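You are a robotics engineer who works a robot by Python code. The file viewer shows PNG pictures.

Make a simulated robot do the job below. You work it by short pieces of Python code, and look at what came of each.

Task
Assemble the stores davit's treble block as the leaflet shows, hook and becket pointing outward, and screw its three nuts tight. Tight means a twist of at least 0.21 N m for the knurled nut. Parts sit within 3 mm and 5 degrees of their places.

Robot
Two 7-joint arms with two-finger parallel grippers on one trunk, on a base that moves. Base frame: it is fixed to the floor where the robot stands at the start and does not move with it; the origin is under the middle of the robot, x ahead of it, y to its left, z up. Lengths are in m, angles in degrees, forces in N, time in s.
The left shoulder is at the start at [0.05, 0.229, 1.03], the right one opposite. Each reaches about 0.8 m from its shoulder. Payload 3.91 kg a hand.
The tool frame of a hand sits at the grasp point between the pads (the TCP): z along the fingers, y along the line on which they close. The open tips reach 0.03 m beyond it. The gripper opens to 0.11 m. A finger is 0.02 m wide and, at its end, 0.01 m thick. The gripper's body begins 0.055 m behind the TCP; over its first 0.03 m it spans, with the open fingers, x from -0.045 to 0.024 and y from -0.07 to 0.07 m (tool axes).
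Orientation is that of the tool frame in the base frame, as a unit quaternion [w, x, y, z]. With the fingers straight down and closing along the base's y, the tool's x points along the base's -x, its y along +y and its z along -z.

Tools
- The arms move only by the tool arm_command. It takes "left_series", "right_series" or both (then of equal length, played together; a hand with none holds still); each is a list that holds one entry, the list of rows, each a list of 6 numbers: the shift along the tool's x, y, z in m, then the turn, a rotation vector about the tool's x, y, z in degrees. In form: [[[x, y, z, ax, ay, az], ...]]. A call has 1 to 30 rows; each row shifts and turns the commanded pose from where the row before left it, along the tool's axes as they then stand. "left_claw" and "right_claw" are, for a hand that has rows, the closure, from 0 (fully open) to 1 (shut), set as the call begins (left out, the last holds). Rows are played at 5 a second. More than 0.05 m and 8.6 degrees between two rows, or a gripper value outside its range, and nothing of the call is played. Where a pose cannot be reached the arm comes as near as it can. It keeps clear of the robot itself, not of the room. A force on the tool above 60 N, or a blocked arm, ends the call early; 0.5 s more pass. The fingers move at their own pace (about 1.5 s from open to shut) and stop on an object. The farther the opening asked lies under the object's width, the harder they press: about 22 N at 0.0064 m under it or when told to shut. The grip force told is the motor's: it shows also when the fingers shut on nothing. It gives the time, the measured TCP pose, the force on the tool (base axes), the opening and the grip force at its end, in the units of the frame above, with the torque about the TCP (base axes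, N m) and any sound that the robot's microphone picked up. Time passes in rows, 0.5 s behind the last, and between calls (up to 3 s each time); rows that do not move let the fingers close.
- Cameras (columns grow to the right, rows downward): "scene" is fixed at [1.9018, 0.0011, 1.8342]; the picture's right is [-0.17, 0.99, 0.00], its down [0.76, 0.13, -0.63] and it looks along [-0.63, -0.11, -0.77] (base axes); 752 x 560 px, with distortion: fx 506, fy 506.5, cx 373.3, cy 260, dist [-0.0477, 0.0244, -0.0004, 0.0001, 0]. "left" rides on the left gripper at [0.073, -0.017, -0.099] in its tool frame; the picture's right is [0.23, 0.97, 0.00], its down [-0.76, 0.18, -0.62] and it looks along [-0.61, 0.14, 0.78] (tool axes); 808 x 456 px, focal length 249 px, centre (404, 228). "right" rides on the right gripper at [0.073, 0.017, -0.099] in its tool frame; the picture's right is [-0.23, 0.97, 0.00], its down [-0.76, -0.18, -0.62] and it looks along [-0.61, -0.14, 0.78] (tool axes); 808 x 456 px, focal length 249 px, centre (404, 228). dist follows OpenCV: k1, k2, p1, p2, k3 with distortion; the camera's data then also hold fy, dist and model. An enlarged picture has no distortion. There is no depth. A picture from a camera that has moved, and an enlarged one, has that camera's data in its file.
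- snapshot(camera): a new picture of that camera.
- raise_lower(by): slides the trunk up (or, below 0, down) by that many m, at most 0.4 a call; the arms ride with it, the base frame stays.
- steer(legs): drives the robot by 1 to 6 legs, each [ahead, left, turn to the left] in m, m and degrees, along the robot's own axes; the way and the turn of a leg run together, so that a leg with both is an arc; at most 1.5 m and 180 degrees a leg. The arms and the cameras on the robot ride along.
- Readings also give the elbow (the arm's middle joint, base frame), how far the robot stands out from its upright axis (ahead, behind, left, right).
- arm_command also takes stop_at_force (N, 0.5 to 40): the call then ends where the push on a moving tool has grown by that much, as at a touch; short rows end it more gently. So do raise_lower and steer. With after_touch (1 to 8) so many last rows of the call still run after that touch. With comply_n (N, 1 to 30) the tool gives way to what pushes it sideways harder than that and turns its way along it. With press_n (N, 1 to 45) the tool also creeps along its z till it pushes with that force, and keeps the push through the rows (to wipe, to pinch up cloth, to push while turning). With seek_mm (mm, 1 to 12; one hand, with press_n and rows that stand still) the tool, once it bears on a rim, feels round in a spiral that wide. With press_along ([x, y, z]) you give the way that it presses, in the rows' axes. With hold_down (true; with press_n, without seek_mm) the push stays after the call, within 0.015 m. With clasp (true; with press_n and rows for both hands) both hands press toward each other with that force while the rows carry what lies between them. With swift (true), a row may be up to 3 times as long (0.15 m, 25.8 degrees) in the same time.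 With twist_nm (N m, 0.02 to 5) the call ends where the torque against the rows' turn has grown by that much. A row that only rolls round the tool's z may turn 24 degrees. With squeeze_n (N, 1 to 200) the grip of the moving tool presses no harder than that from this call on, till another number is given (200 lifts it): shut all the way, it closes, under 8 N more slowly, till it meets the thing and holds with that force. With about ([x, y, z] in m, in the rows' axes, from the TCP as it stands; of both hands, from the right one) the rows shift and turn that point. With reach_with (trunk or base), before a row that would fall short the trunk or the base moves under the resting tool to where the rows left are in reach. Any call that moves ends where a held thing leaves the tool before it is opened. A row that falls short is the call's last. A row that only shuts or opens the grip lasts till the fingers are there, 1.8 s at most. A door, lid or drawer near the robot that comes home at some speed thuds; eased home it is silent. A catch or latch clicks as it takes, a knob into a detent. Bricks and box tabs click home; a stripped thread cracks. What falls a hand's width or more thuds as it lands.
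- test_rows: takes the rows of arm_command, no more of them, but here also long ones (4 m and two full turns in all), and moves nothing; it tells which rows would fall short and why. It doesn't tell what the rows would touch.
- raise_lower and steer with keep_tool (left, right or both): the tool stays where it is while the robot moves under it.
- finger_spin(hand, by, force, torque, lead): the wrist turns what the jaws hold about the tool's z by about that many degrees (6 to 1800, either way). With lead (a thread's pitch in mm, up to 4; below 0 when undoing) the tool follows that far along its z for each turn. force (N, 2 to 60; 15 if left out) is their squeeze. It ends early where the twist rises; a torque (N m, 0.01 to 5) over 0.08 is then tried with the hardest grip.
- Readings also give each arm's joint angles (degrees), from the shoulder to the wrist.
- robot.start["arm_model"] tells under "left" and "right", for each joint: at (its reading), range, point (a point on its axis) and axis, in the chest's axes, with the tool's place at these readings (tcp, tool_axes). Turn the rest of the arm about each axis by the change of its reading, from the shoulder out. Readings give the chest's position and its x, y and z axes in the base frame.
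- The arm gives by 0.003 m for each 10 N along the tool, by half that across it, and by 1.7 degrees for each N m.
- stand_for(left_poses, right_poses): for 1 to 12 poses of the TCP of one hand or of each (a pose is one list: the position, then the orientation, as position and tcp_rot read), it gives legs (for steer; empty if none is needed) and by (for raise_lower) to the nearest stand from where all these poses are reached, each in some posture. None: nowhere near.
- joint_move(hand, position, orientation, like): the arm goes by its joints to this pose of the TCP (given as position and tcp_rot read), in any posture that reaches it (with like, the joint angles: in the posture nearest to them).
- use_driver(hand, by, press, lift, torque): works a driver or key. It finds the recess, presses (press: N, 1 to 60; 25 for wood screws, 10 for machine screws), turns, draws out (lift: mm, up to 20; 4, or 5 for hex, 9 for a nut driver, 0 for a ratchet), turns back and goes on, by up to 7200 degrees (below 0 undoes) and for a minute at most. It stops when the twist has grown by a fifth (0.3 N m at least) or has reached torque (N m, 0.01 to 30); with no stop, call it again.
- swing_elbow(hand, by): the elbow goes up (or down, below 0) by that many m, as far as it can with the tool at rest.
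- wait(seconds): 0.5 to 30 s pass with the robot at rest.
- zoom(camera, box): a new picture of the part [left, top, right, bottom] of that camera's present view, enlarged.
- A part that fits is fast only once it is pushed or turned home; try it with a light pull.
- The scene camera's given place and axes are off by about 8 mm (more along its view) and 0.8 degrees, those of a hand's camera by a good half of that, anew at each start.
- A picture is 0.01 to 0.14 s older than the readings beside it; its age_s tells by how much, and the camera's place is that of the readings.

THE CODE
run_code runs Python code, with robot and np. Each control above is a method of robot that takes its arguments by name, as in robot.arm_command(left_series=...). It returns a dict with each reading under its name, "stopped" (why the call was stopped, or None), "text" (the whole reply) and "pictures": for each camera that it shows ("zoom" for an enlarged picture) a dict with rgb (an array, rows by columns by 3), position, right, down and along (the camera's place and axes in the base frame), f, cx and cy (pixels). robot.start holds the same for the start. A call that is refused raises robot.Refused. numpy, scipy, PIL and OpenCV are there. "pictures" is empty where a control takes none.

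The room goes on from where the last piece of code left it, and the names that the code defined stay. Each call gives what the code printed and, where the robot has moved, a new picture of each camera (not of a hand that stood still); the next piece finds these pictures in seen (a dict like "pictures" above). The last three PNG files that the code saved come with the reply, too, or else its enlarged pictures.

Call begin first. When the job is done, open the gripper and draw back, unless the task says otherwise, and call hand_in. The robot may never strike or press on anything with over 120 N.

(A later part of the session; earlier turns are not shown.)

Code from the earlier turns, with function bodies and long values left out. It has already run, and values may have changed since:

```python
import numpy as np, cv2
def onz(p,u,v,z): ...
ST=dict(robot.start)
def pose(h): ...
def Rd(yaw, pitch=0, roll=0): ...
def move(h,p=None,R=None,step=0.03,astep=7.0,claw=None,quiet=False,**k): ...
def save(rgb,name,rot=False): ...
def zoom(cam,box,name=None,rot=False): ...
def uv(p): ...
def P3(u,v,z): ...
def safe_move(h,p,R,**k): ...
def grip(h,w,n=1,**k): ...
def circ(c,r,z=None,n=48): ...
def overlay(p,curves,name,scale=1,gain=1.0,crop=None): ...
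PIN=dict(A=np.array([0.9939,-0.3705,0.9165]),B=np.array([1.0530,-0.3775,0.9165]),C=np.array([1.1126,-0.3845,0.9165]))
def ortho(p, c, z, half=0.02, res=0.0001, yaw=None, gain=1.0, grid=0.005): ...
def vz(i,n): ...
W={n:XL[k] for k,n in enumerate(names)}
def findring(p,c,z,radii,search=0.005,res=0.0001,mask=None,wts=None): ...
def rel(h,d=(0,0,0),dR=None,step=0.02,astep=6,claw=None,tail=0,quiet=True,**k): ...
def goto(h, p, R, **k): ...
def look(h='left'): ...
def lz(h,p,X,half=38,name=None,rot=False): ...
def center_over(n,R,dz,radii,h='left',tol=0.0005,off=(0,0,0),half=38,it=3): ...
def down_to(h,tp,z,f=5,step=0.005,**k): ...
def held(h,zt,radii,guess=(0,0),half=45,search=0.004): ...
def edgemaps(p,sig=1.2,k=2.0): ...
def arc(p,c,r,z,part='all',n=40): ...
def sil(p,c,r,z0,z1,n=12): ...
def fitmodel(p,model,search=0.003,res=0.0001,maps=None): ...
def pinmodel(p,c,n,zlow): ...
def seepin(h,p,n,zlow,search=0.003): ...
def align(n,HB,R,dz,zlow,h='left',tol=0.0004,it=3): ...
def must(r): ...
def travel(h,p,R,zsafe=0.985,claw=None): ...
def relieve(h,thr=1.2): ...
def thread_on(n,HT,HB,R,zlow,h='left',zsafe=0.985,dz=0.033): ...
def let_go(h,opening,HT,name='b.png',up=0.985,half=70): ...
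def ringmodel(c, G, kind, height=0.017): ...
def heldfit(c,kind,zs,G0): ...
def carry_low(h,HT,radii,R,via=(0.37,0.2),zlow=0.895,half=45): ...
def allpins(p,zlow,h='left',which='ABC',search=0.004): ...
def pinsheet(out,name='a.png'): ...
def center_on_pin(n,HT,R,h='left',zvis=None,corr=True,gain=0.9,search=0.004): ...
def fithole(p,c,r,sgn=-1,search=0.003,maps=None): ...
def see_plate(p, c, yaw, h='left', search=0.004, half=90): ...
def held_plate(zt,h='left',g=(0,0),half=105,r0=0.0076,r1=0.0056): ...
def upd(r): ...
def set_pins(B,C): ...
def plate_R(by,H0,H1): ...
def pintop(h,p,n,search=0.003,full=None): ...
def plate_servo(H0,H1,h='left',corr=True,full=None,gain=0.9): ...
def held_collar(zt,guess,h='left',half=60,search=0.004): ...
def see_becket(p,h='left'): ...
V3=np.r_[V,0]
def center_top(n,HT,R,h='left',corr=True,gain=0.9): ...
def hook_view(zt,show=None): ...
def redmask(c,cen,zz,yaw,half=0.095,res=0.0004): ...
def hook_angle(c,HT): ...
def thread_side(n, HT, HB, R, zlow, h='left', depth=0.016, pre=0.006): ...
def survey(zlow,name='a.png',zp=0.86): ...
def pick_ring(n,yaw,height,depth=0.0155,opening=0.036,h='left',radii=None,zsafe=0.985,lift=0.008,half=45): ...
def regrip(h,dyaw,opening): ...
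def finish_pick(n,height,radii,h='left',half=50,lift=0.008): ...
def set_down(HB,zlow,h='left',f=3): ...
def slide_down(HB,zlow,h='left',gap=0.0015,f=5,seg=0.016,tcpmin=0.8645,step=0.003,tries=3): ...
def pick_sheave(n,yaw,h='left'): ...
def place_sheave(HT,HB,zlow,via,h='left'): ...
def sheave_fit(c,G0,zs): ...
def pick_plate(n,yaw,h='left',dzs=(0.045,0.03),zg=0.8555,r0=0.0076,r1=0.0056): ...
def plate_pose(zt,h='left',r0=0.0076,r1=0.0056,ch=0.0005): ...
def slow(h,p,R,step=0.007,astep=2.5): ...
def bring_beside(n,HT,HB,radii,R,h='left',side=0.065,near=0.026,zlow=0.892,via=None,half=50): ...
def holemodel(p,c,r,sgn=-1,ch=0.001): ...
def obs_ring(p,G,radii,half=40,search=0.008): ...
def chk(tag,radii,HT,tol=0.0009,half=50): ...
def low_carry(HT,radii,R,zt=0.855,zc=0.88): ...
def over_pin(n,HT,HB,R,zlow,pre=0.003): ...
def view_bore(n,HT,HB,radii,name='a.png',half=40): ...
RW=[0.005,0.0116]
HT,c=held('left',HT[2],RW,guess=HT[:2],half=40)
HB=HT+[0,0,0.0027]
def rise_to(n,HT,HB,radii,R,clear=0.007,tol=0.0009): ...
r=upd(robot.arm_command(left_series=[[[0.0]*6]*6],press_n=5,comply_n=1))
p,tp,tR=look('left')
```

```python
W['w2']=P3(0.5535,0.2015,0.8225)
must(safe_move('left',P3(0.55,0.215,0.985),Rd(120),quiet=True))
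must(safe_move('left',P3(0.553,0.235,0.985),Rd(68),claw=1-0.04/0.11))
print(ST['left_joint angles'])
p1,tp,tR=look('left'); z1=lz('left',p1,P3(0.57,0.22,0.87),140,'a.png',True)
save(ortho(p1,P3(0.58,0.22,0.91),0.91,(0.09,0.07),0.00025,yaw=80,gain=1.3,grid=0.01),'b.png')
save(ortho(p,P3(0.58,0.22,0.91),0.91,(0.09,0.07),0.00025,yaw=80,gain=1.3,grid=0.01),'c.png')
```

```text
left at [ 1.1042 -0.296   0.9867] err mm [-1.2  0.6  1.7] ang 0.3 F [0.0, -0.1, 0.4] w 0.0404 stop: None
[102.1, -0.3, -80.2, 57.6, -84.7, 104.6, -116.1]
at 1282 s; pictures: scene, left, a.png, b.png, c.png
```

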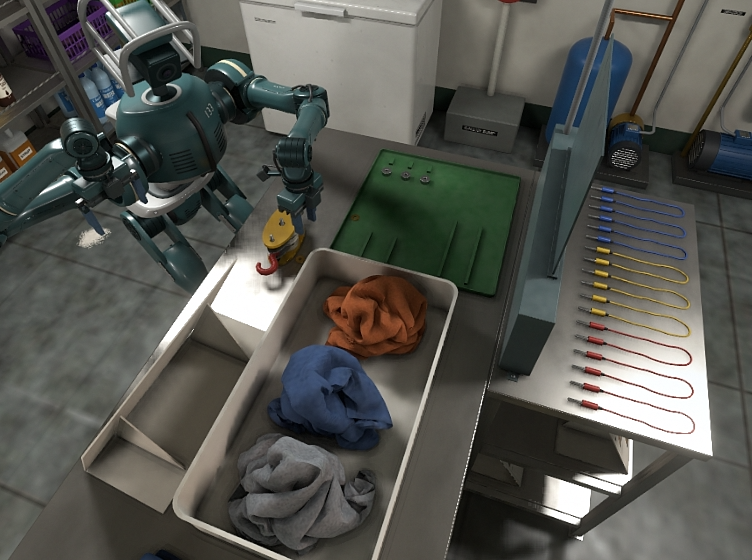

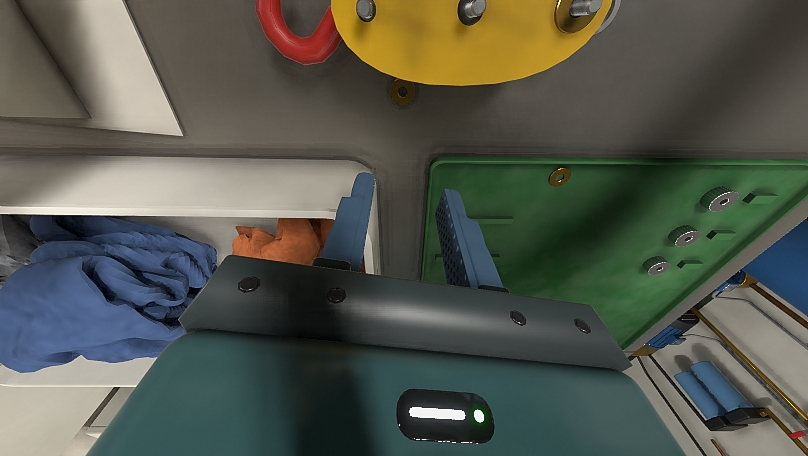

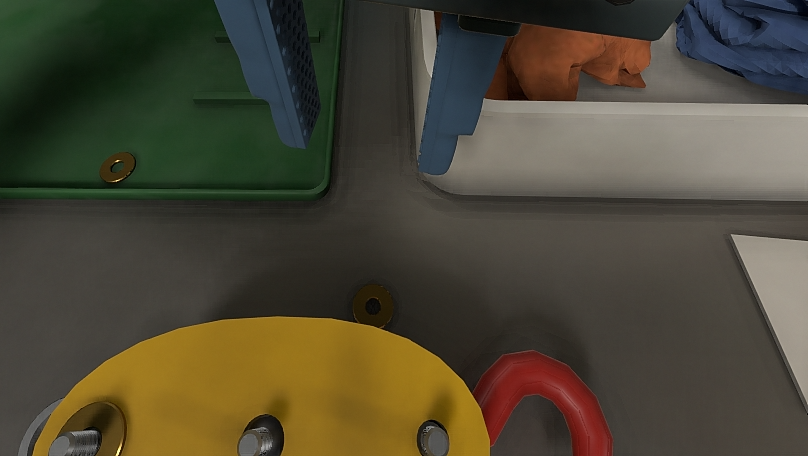

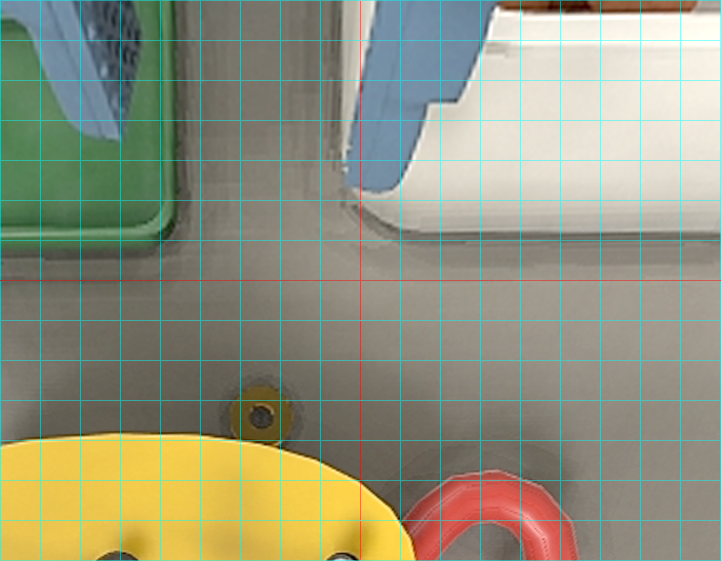

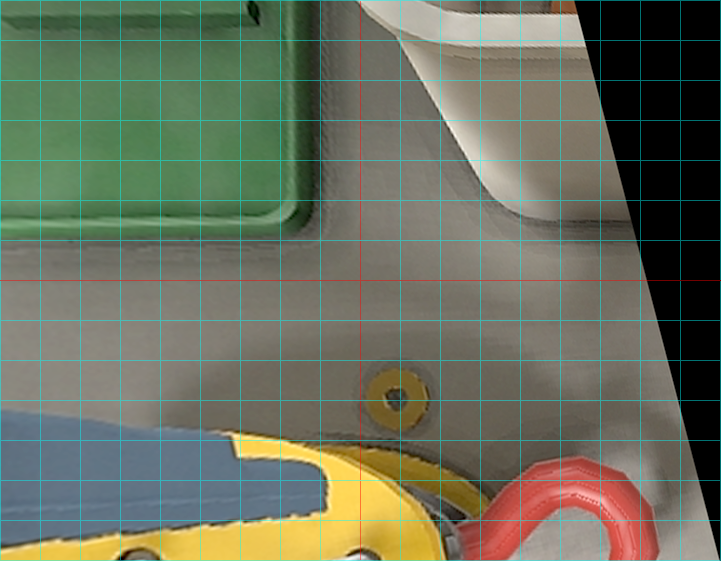

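```python
must(safe_move('left',P3(0.556,0.24,0.97),Rd(68),quiet=True))
p,tp,tR=look('left')
z=lz('left',p,W['w2'],30); X,s=findring(z,W['w2'],0.8225,[0.005,0.0116],0.005); print(X,uv(X),s)
save(overlay(z,[circ(X,0.005),circ(X,0.0116)],None,1,3.0)[::-1,::-1],'a.png')
W['w2']=X
must(safe_move('left',[X[0],X[1],0.945],Rd(68),claw=1-0.036/0.11,quiet=True))
p,tp,tR=look('left'); print((X-tp)*1000)
must(rel('left',(X[0]-tp[0],X[1]-tp[1],0.90-tp[2]),Rd(68)*tR.inv(),step=0.005,stop_at_force=3))
p,tp,tR=look('left'); print((X-tp)*1000)
zoom('scene',[250,200,330,280],'b.png')
```

```text
[ 1.0993 -0.3287  0.8225] [0.5525 0.2023] 0.8789496370942087
[   0.2015    2.3025 -122.578 ]
[ -1.7776  -1.6682 -76.4394]
at 1287 s; pictures: scene, left, a.png, b.png
```

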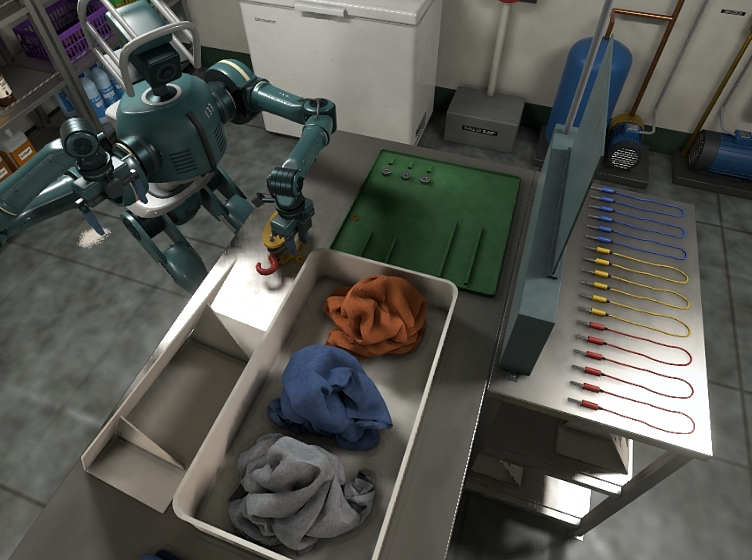

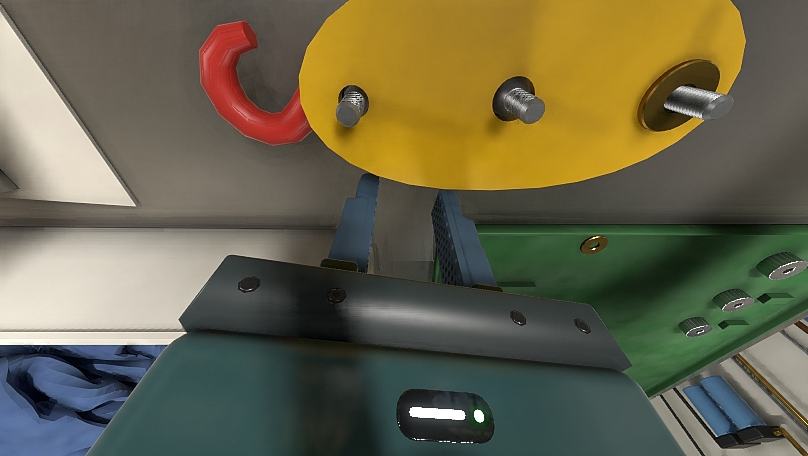

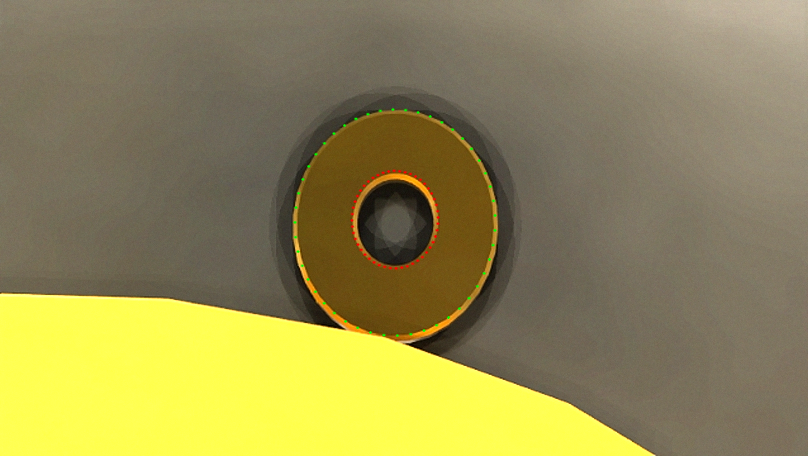

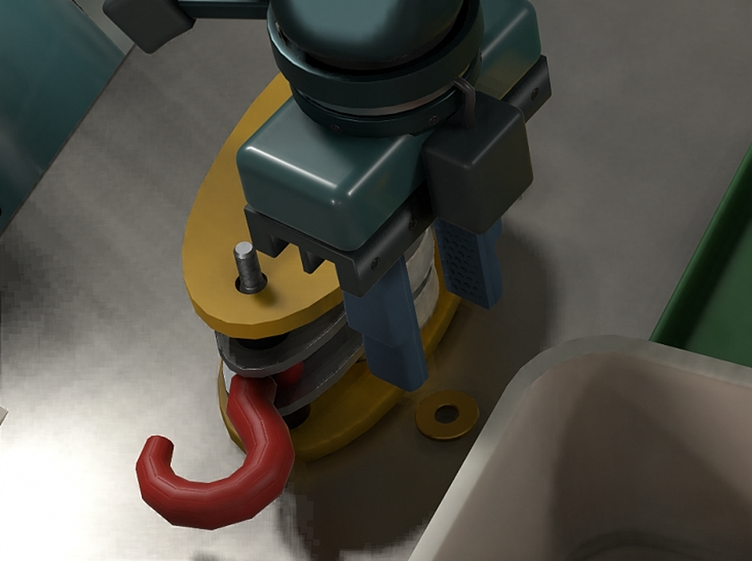

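```python
R68=Rd(68)
must(rel('left',(X[0]-tp[0],X[1]-tp[1],0.86-tp[2]),R68*tR.inv(),step=0.004,stop_at_force=3))
p,tp,tR=look('left'); print((X-tp)*1000)
must(rel('left',(X[0]-tp[0],X[1]-tp[1],0.855-tp[2]),R68*tR.inv(),step=0.003,stop_at_force=3))
p,tp,tR=look('left'); print((X-tp)*1000, np.degrees((tR*R68.inv()).as_rotvec()))
r=rel('left',(0,0,-0.008),step=0.001,stop_at_force=3,quiet=False)
upd(robot.wait(seconds=0.6)); print(ST['left_mean force'],ST['left_ft_torque'])
p,tp,tR=look('left'); print((X-tp)*1000,tp)
zoom('scene',[270,230,320,280],'b.png')
```

```text
[  0.7129  -2.4216 -39.1678]
[ -0.2946   0.8125 -32.1905] [-0.2713 -0.0199  0.2953]
left at [1.1011, -0.3305, 0.8497] F [-0.1, 0.3, 1.2] None w 0.0357 stop: stopped in row 8 (left hand): the force on the tool changed by as much as was asked; the commanded pose now lies on the row's line, as far along as the tool got
[0.09, 0.45, 0.01] [0.01, 0.02, 0.02]
[ -1.1307   2.113  -26.9836] [ 1.1004 -0.3308  0.8495]
at 1295 s; pictures: scene, left, b.png
```

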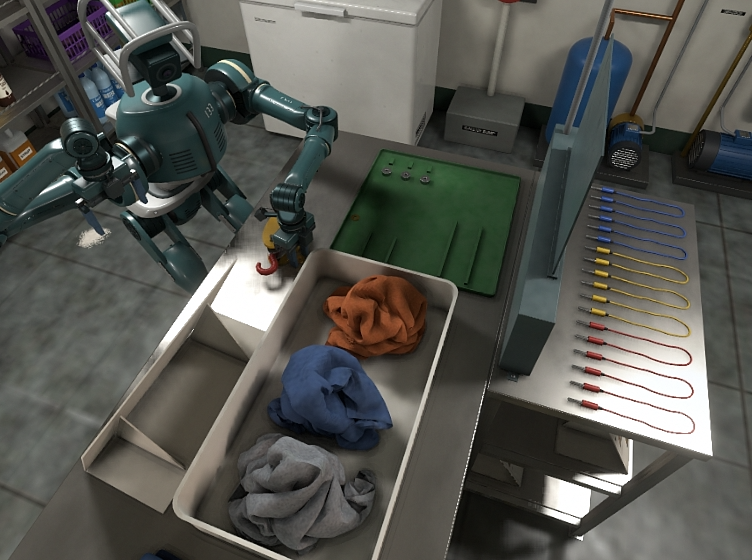

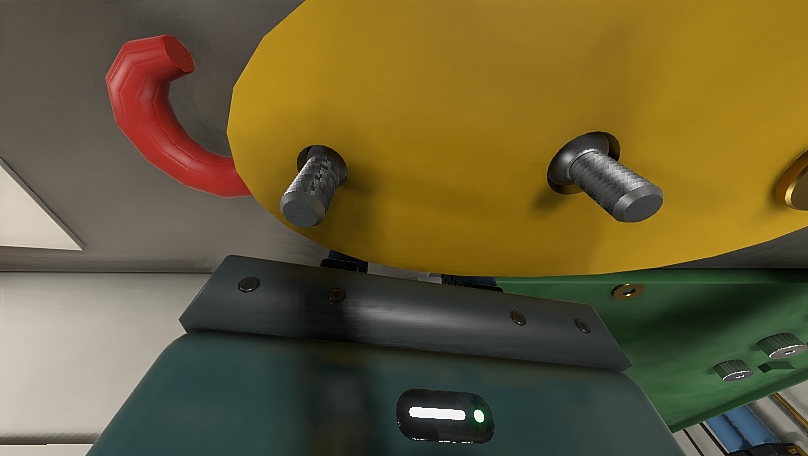

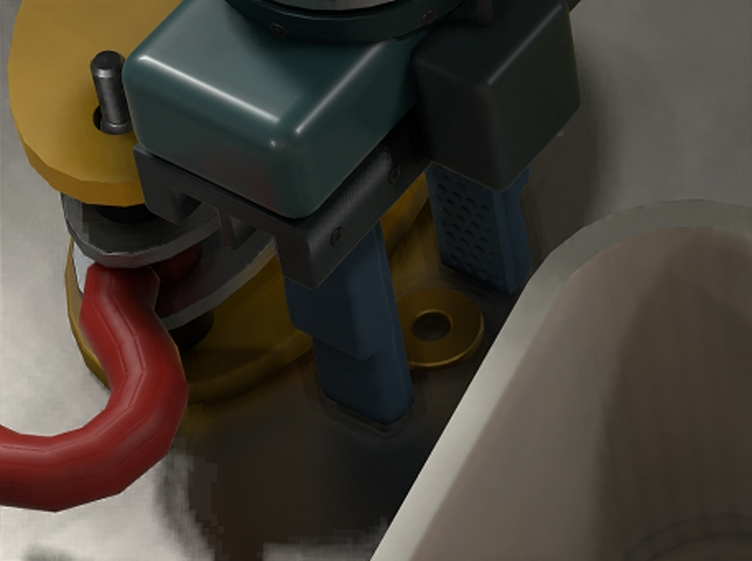

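```python
rel('left',(-0.0006,0.0016,0))
grip('left',0.0,n=6); print(ST['left_mean force'])
p,tp0,tR0=look('left'); print(tp0)
must(rel('left',(0,0,0.004),step=0.002)); upd(robot.wait(seconds=1.5)); print(ST['left_grip_width'],ST['left_mean force'])
zoom('scene',[270,230,320,280],'b.png')
```

```text
left grip 0.0223 force 21.9 None
[0.14, 0.12, 0.32]
[ 1.0983 -0.3307  0.8496]
0.0223 [-0.01, -0.2, 0.01]
at 1300 s; pictures: scene, left, b.png
```

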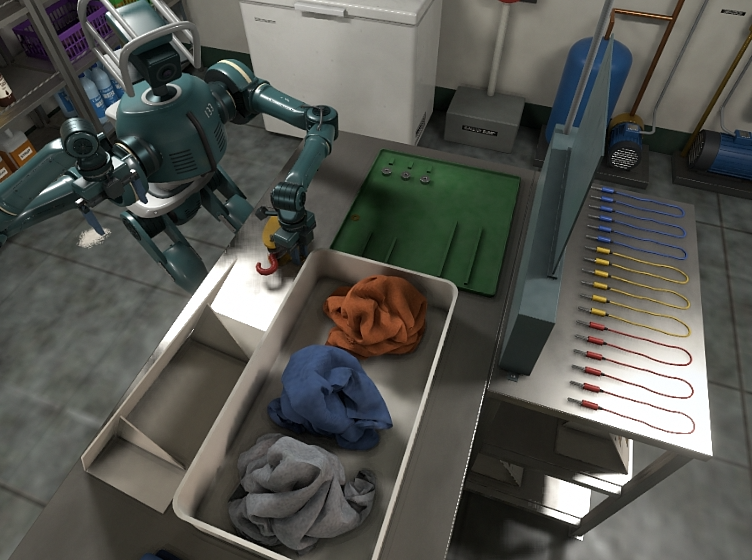

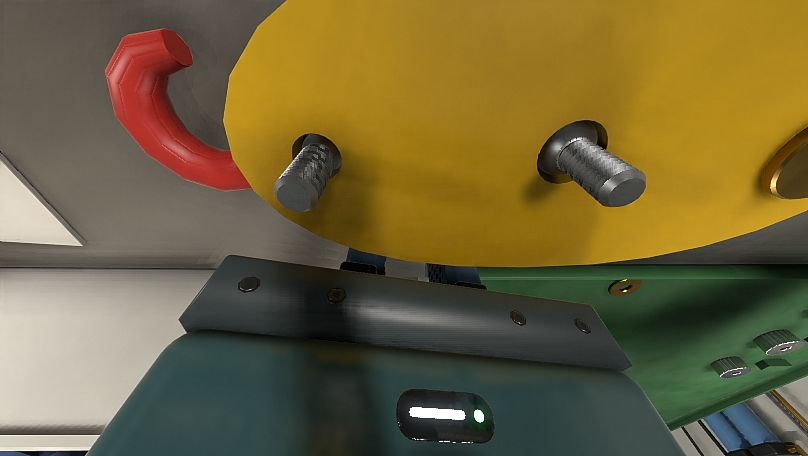

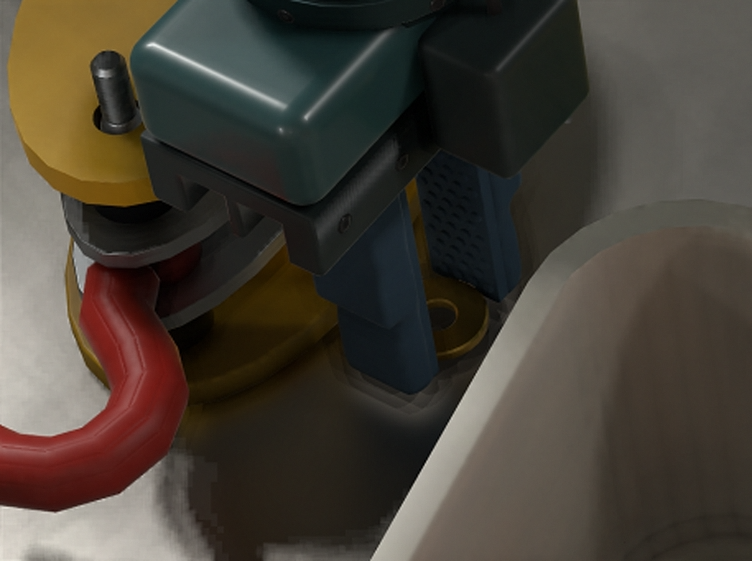

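```python
must(rel('left',V3*0.004+[0,0,0.01],step=0.004,stop_at_force=3))
p,tp,tR=look('left')
must(rel('left',(0,0,0.955-tp[2]),step=0.005,stop_at_force=3)); print(ST['left_grip_width'])
RW=[0.0048,0.01145]
HT,c=held('left',0.0275,RW,half=30); HB=HT+[0,0,0.0025]
save(overlay(c,[circ(HT,RW[0]),circ(HT,RW[1]),circ(HT+[0,0,0.002],0.012)],None,1,2.0)[::-1,::-1],'a.png')
```

```text
left at [1.0993, -0.3243, 0.9429] F [0.2, 0.2, 0.5] None w 0.0001 stop: stopped in row 18 (left hand): the held thing left the tool; the commanded pose is now the measured one
Traceback (most recent call last):
  File "code152", line 3, in <module>
    must(rel('left',(0,0,0.955-tp[2]),step=0.005,stop_at_force=3)); print(ST['left_grip_width'])
    ~~~~^^^^^^^^^^^^^^^^^^^^^^^^^^^^^^^^^^^^^^^^^^^^^^^^^^^^^^^^^^
  File "code39", line 5, in must
    if r is None or r['stopped']: raise Exception('stopped: %s'%(None if r is None else r['stopped']))
                                  ^^^^^^^^^^^^^^^^^^^^^^^^^^^^^^^^^^^^^^^^^^^^^^^^^^^^^^^^^^^^^^^^^^^^
Exception: stopped: stopped in row 18 (left hand): the held thing left the tool; the commanded pose is now the measured one
at 1306 s; pictures: scene, left
```

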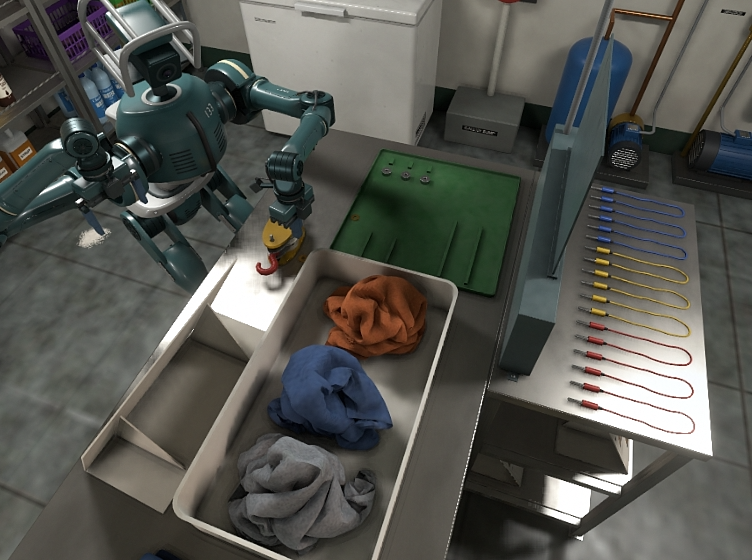

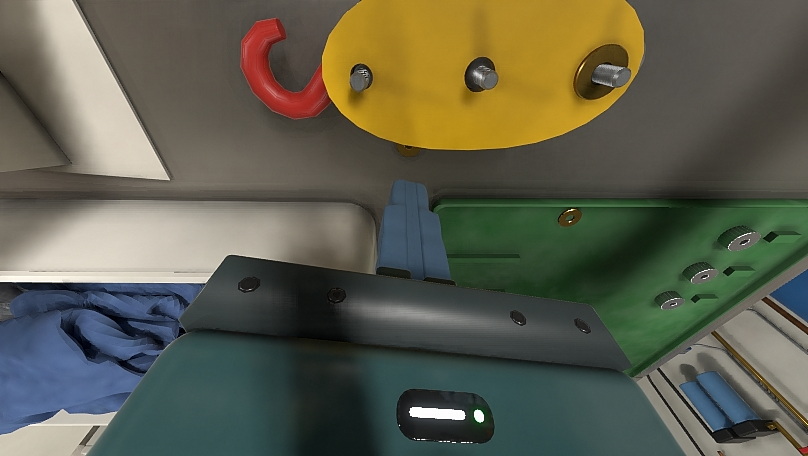

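```python
must(safe_move('left',P3(0.553,0.24,0.97),Rd(68),claw=1-0.036/0.11,quiet=True))
p,tp,tR=look('left')
z=lz('left',p,W['w2'],30); X,s=findring(z,W['w2'],0.8225,RW,0.012); print(X,uv(X),s); W['w2']=X
save(overlay(z,[circ(X,RW[0]),circ(X,RW[1])],None,1,3.0)[::-1,::-1],'a.png')
must(safe_move('left',P3(0.45,0.36,0.97),Rd(80),quiet=True))
pa,tp,tR=look('left'); za=lz('left',pa,P3(0.45,0.33,0.83),100)
save(ortho(za,P3(0.45,0.33,0.83),0.8315,(0.10,0.08),0.00025,yaw=80,gain=1.8,grid=0.01),'b.png')
must(safe_move('left',P3(0.45,0.29,0.93),Rd(80),claw=0,quiet=True))
pb,tp,tR=look('left'); zb=lz('left',pb,P3(0.45,0.33,0.83),100)
save(ortho(zb,P3(0.45,0.33,0.83),0.8315,(0.10,0.08),0.00025,yaw=80,gain=1.8,grid=0.01),'c.png')
```

```text
[ 1.0964 -0.3216  0.8225] [0.5484 0.2088] 0.8910038815567309
at 1311 s; pictures: scene, left, a.png, b.png, c.png
```

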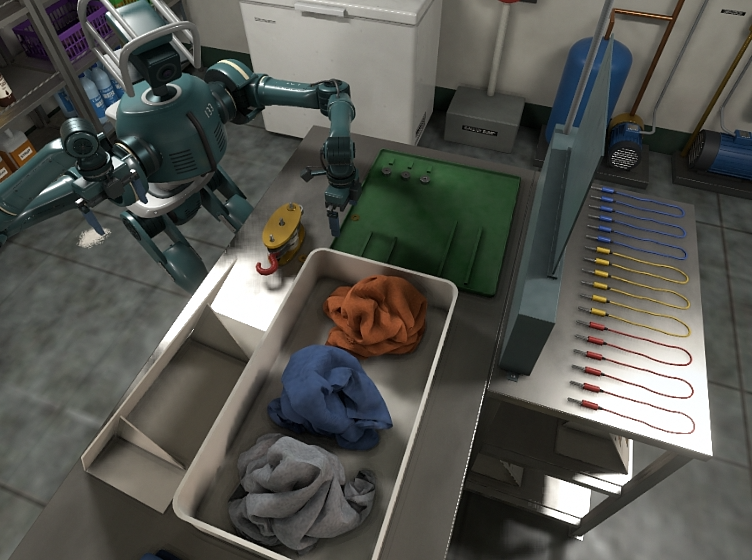

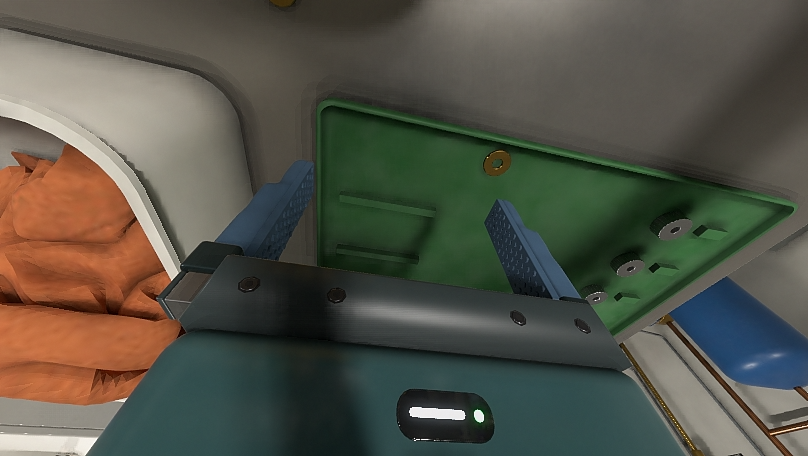

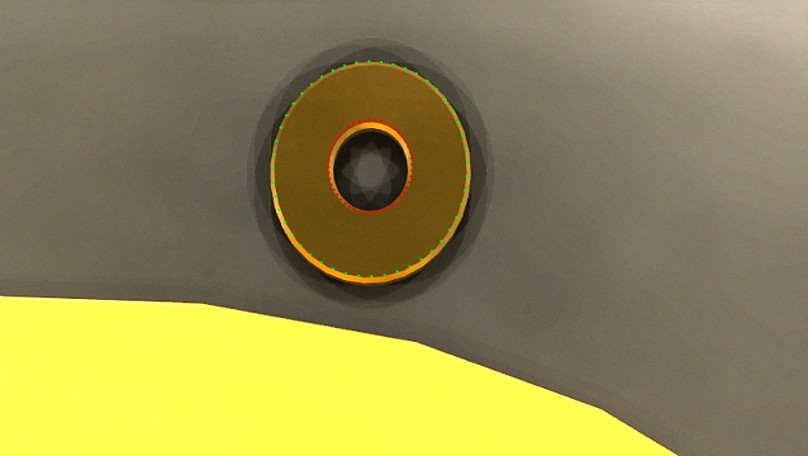

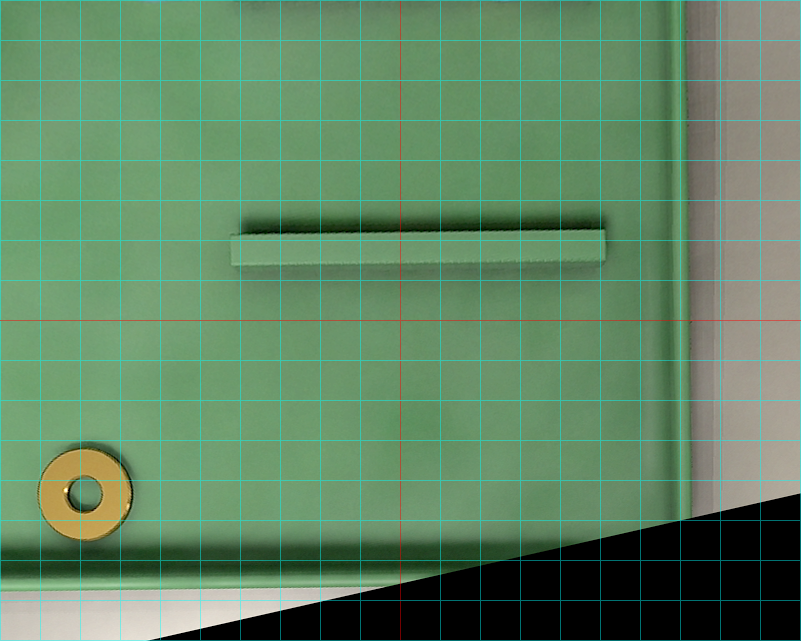

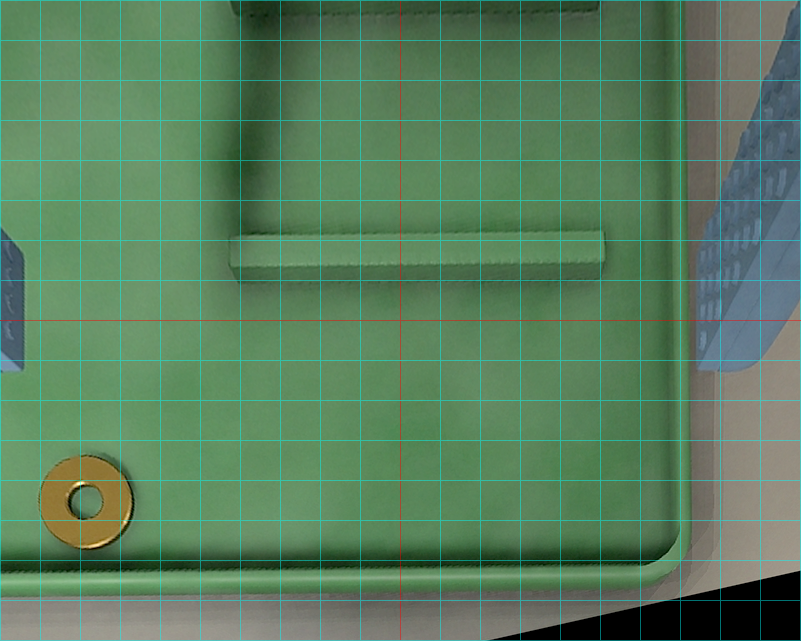

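```python
X=W['w2']
must(safe_move('left',P3(0.47,0.23,0.95),Rd(68),claw=1-0.036/0.11,quiet=True))
must(safe_move('left',[X[0],X[1],0.945],Rd(68),quiet=True))
def blind_down(X,R,zs):
    for zz in zs:
        p,tp,tR=look('left'); must(rel('left',(X[0]-tp[0],X[1]-tp[1],zz-tp[2]),R*tR.inv(),step=0.005,stop_at_force=3))
    p,tp,tR=look('left'); print((X-tp)*1000, np.degrees((tR*R.inv()).as_rotvec()))
    r=rel('left',(X[0]-tp[0],X[1]-tp[1],-0.008),step=0.001,stop_at_force=3,quiet=False)
    p,tp,tR=look('left'); print((X-tp)*1000,tp)
blind_down(X,R68,(0.90,0.862,0.855))
grip('left',0.0,n=6)
must(rel('left',(0,0,0.003),step=0.002)); print(ST['left_grip_width'])
p,tp,tR=look('left'); q=P3(0.47,0.218,0.8535)
must(rel('left',q-tp,step=0.005,stop_at_force=4)); print(ST['left_grip_width'])
zoom('scene',[270,200,350,280],'b.png')
```

```text
[ -0.1997   1.5345 -32.8442] [-0.0374 -0.1314  0.0999]
left at [1.0953, -0.3221, 0.8493] F [0.2, 0.0, 0.7] None w 0.0364 stop: stopped in row 7 (left hand): the force on the tool changed by as much as was asked; the commanded pose now lies on the row's line, as far along as the tool got
[  1.1765   0.2028 -26.7532] [ 1.0952 -0.3218  0.8493]
left grip 0.0226 force 21.3 None
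0.0226
0.0226
at 1330 s; pictures: scene, left, b.png
```

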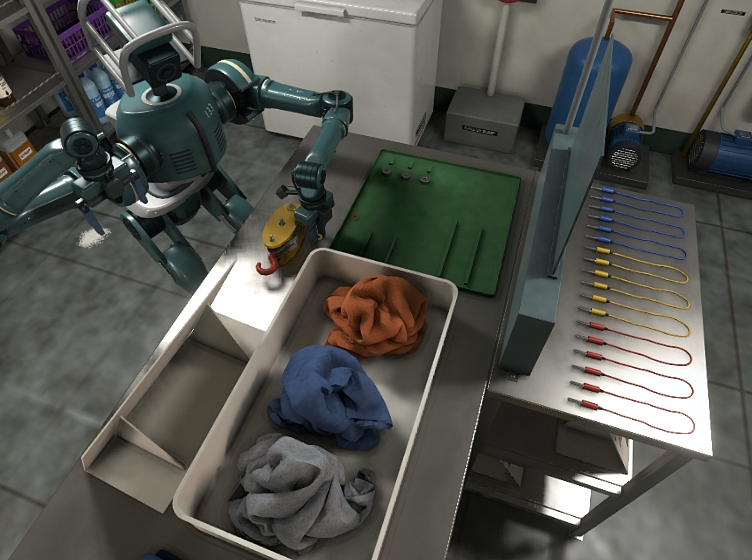

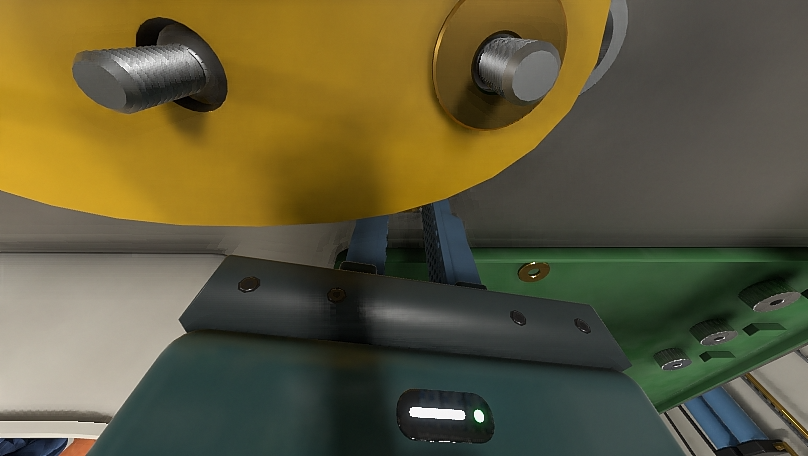

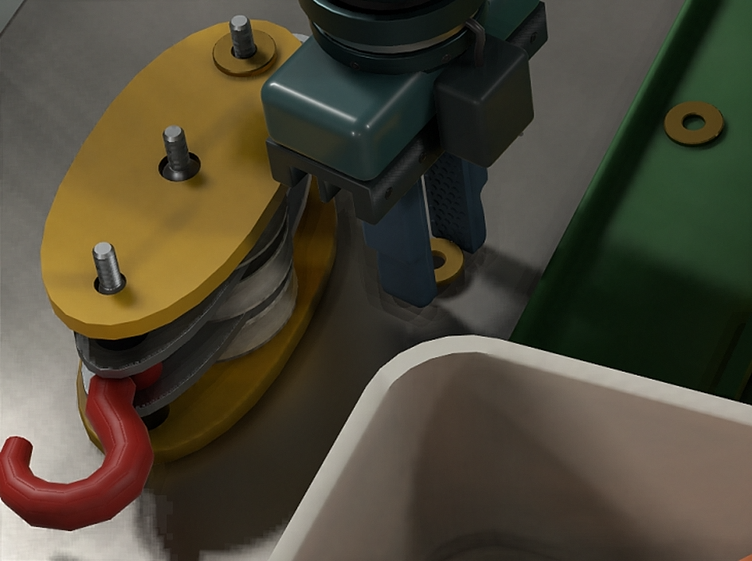

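```python
R80=Rd(80.5)
must(move('left',P3(0.445,0.232,0.866),Rd(72),step=0.005,astep=2,stop_at_force=4,quiet=True))
must(move('left',P3(0.432,0.325,0.866),R80,step=0.005,astep=2,stop_at_force=4,quiet=True)); print(ST['left_grip_width'])
HT,c=held('left',0.0275,RW,half=30); HB=HT+[0,0,0.0025]
save(overlay(c,[circ(HT,RW[0]),circ(HT,RW[1]),circ(HT+[0,0,0.002],0.012)],None,1,2.0)[::-1,::-1],'a.png')
p,tp,tR=look('left'); z=lz('left',p,P3(0.432,0.34,0.8315),60)
save(ortho(z,P3(0.432,0.3478,0.8315),0.8315,(0.04,0.035),0.0001,yaw=80,gain=1.8,grid=0.004),'b.png'); print(uv(tp+tR.apply(HB)),tp)
```

```text
Traceback (most recent call last):
  File "code155", line 3, in <module>
    must(move('left',P3(0.432,0.325,0.866),R80,step=0.005,astep=2,stop_at_force=4,quiet=True)); print(ST['left_grip_width'])
    ~~~~^^^^^^^^^^^^^^^^^^^^^^^^^^^^^^^^^^^^^^^^^^^^^^^^^^^^^^^^^^^^^^^^^^^^^^^^^^^^^^^^^^^^^^
  File "code39", line 5, in must
    if r is None or r['stopped']: raise Exception('stopped: %s'%(None if r is None else r['stopped']))
                                  ^^^^^^^^^^^^^^^^^^^^^^^^^^^^^^^^^^^^^^^^^^^^^^^^^^^^^^^^^^^^^^^^^^^^
Exception: stopped: stopped in row 6 (left hand): the force on the tool changed by as much as was asked; the commanded pose now lies on the row's line, as far along as the tool got
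at 1334 s; pictures: scene, left
```

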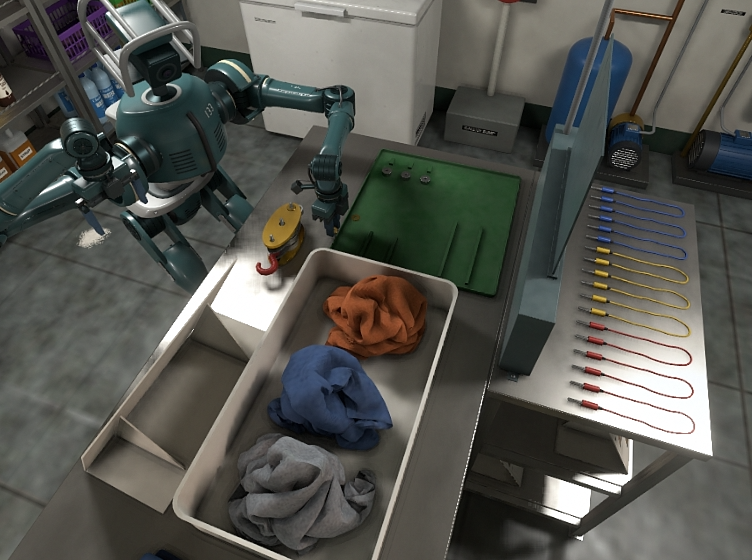

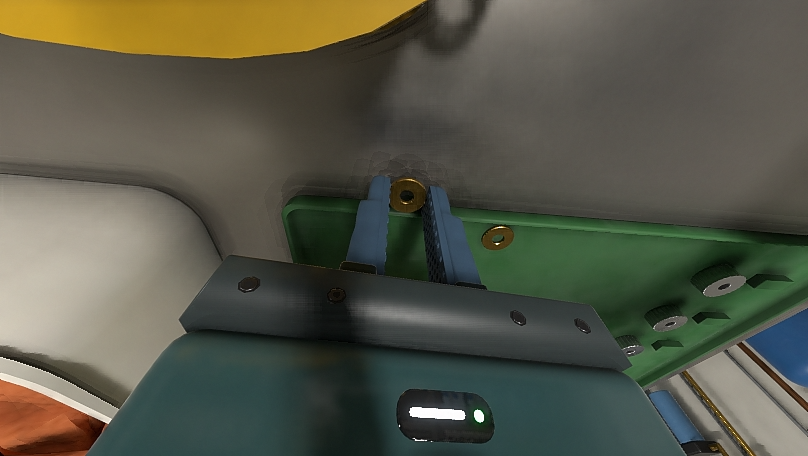

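```python
print(pose('left')[0],uv(pose('left')[0]),ST['left_wrist_force'],ST['left_grip_width'])
must(rel('left',-V3*0.004,step=0.004))
must(rel('left',(0,0,0.012),step=0.004))
must(move('left',P3(0.436,0.30,0.877),Rd(77),step=0.005,astep=2,stop_at_force=4,quiet=True))
must(move('left',P3(0.432,0.325,0.866),R80,step=0.005,astep=2,stop_at_force=4,quiet=True)); print(ST['left_grip_width'])
HT,c=held('left',0.0275,RW,half=30); HB=HT+[0,0,0.0025]
save(overlay(c,[circ(HT,RW[0]),circ(HT,RW[1]),circ(HT+[0,0,0.002],0.012)],None,1,2.0)[::-1,::-1],'a.png')
p,tp,tR=look('left'); z=lz('left',p,P3(0.432,0.34,0.8315),60)
save(ortho(z,P3(0.432,0.3478,0.8315),0.8315,(0.04,0.035),0.0001,yaw=80,gain=1.8,grid=0.004),'b.png'); print(uv(tp+tR.apply(HB)),tp)
```

```text
[ 0.9999 -0.261   0.8644] [0.4429 0.2517] [0.9, -0.3, 0.8] 0.0226
0.0226
held [ 0.2 -0.1 27.5] score 0.72
[0.4311 0.3256] [ 1.0011 -0.1862  0.8663]
at 1341 s; pictures: scene, left, a.png, b.png
```

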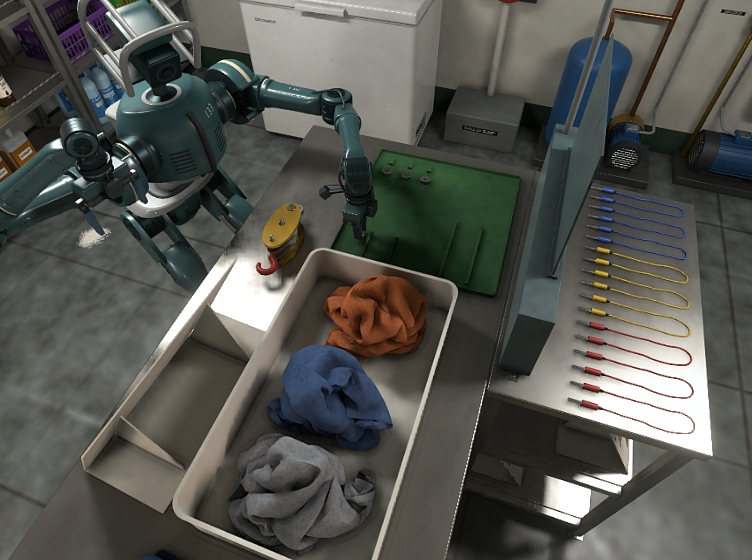

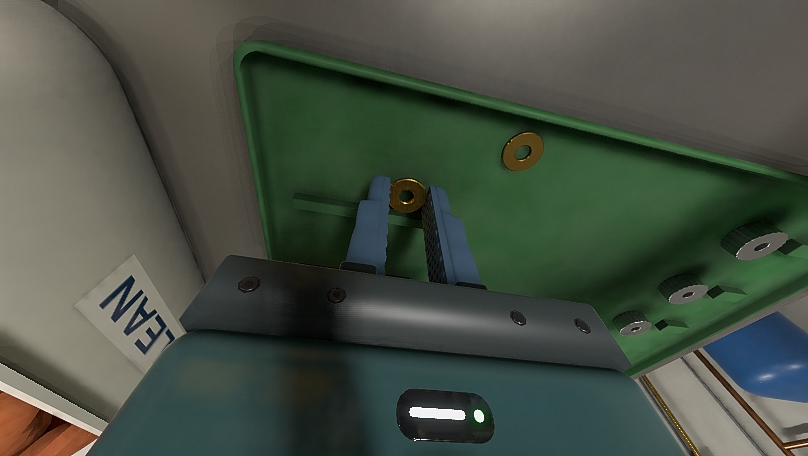

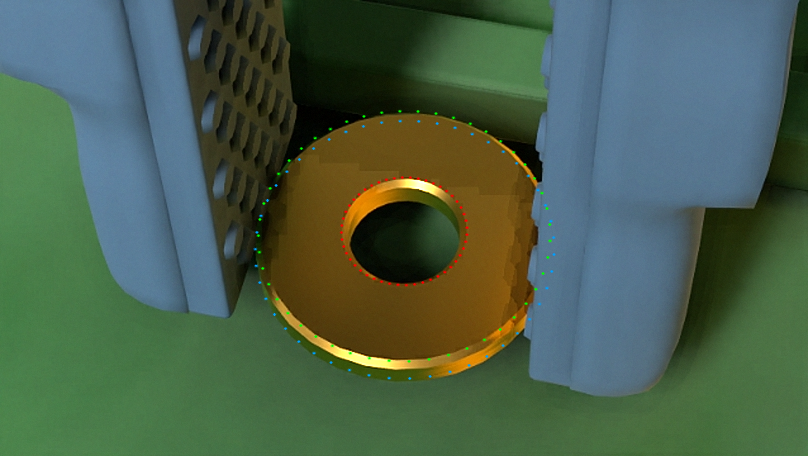

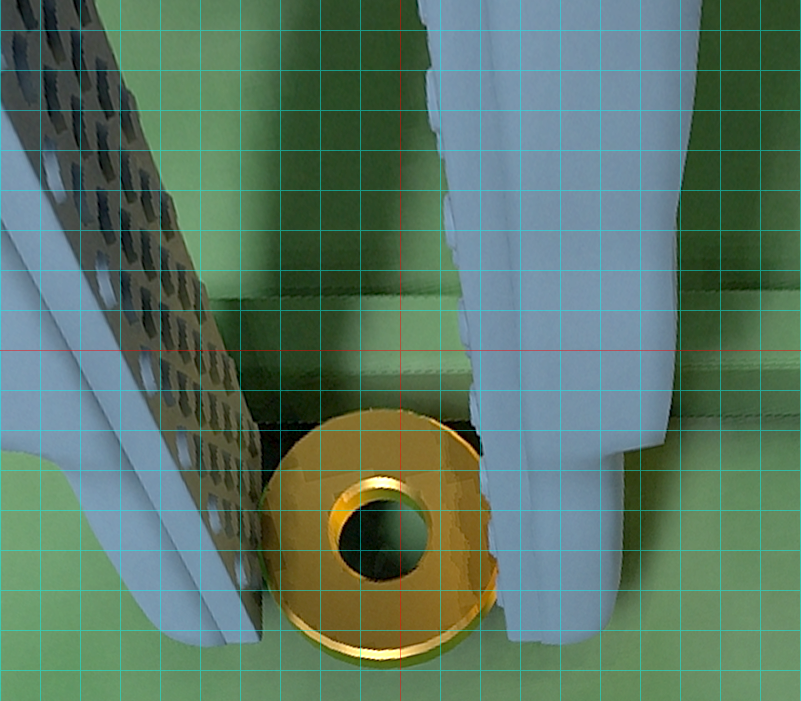

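```python
q=P3(0.432,0.3488,0.8315); d=q-(tp+tR.apply(HB))
must(rel('left',(d[0],d[1],0),R80*tR.inv(),step=0.005,stop_at_force=3))
r=rel('left',(0,0,-0.008),step=0.001,stop_at_force=2.5,quiet=False)
p,tp,tR=look('left'); z=lz('left',p,P3(0.432,0.3488,0.8315),70); B=tp+tR.apply(HB); print(uv(B),B)
save(ortho(z,B,B[2],(0.045,0.025),0.0001,yaw=80,gain=1.8,grid=0.004),'b.png')
```

```text
left at [1.0065, -0.165, 0.862] F [0.6, -0.4, 0.0] None w 0.0226 stop: stopped in row 8 (left hand): the force on the tool changed by as much as was asked; the commanded pose now lies on the row's line, as far along as the tool got
[0.4322 0.3469] [ 1.0059 -0.1654  0.832 ]
at 1345 s; pictures: scene, left, b.png
```

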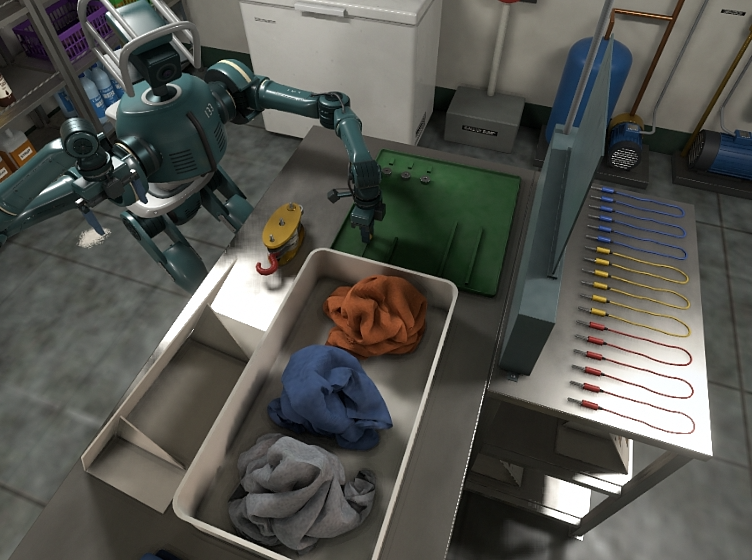

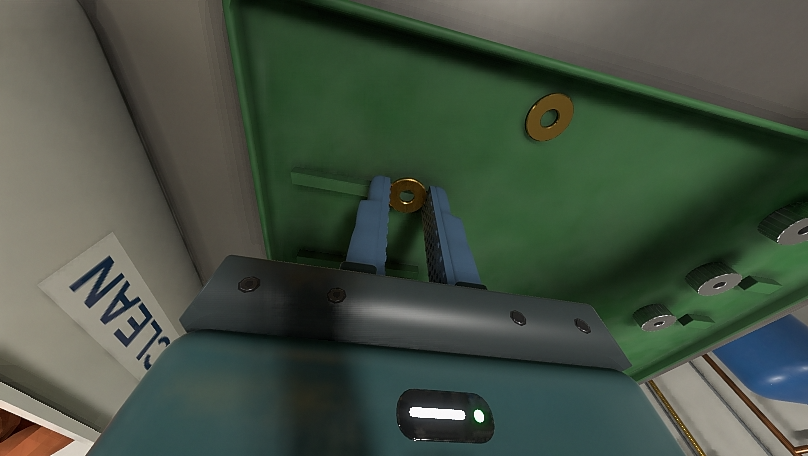

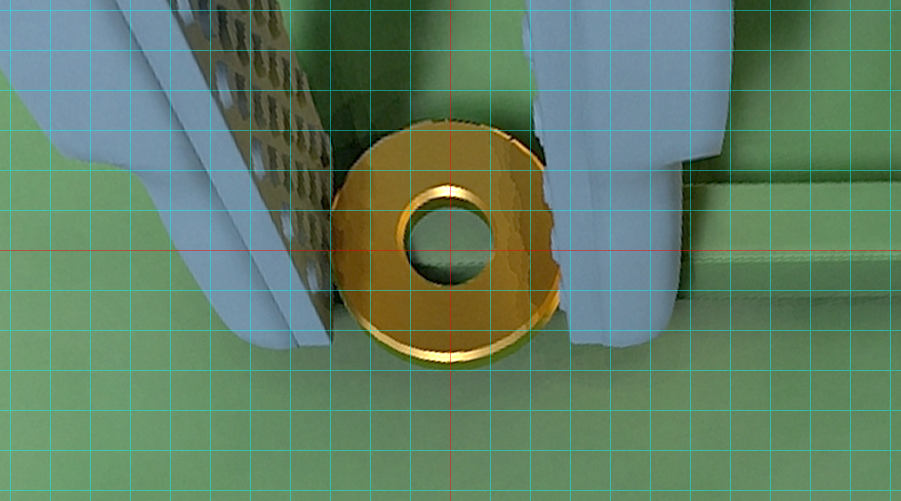

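```python
must(rel('left',V3*0.0027+[0,0,0.0012],step=0.003))
r=rel('left',(0,0,-0.004),step=0.001,stop_at_force=2.5,quiet=False)
p,tp,tR=look('left'); z=lz('left',p,P3(0.432,0.3488,0.8315),70); B=tp+tR.apply(HB); print(uv(B),B)
save(ortho(z,B,B[2],(0.045,0.025),0.0001,yaw=80,gain=1.8,grid=0.004),'b.png')
```

```text
left at [1.0059, -0.1623, 0.8606] F [0.5, -1.7, 1.4] None w 0.0225 stop: stopped in row 5 (left hand): the force on the tool changed by as much as was asked; the commanded pose now lies on the row's line, as far along as the tool got
[0.4317 0.3497] [ 1.0058 -0.1626  0.8314]
at 1348 s; pictures: scene, b.png
```

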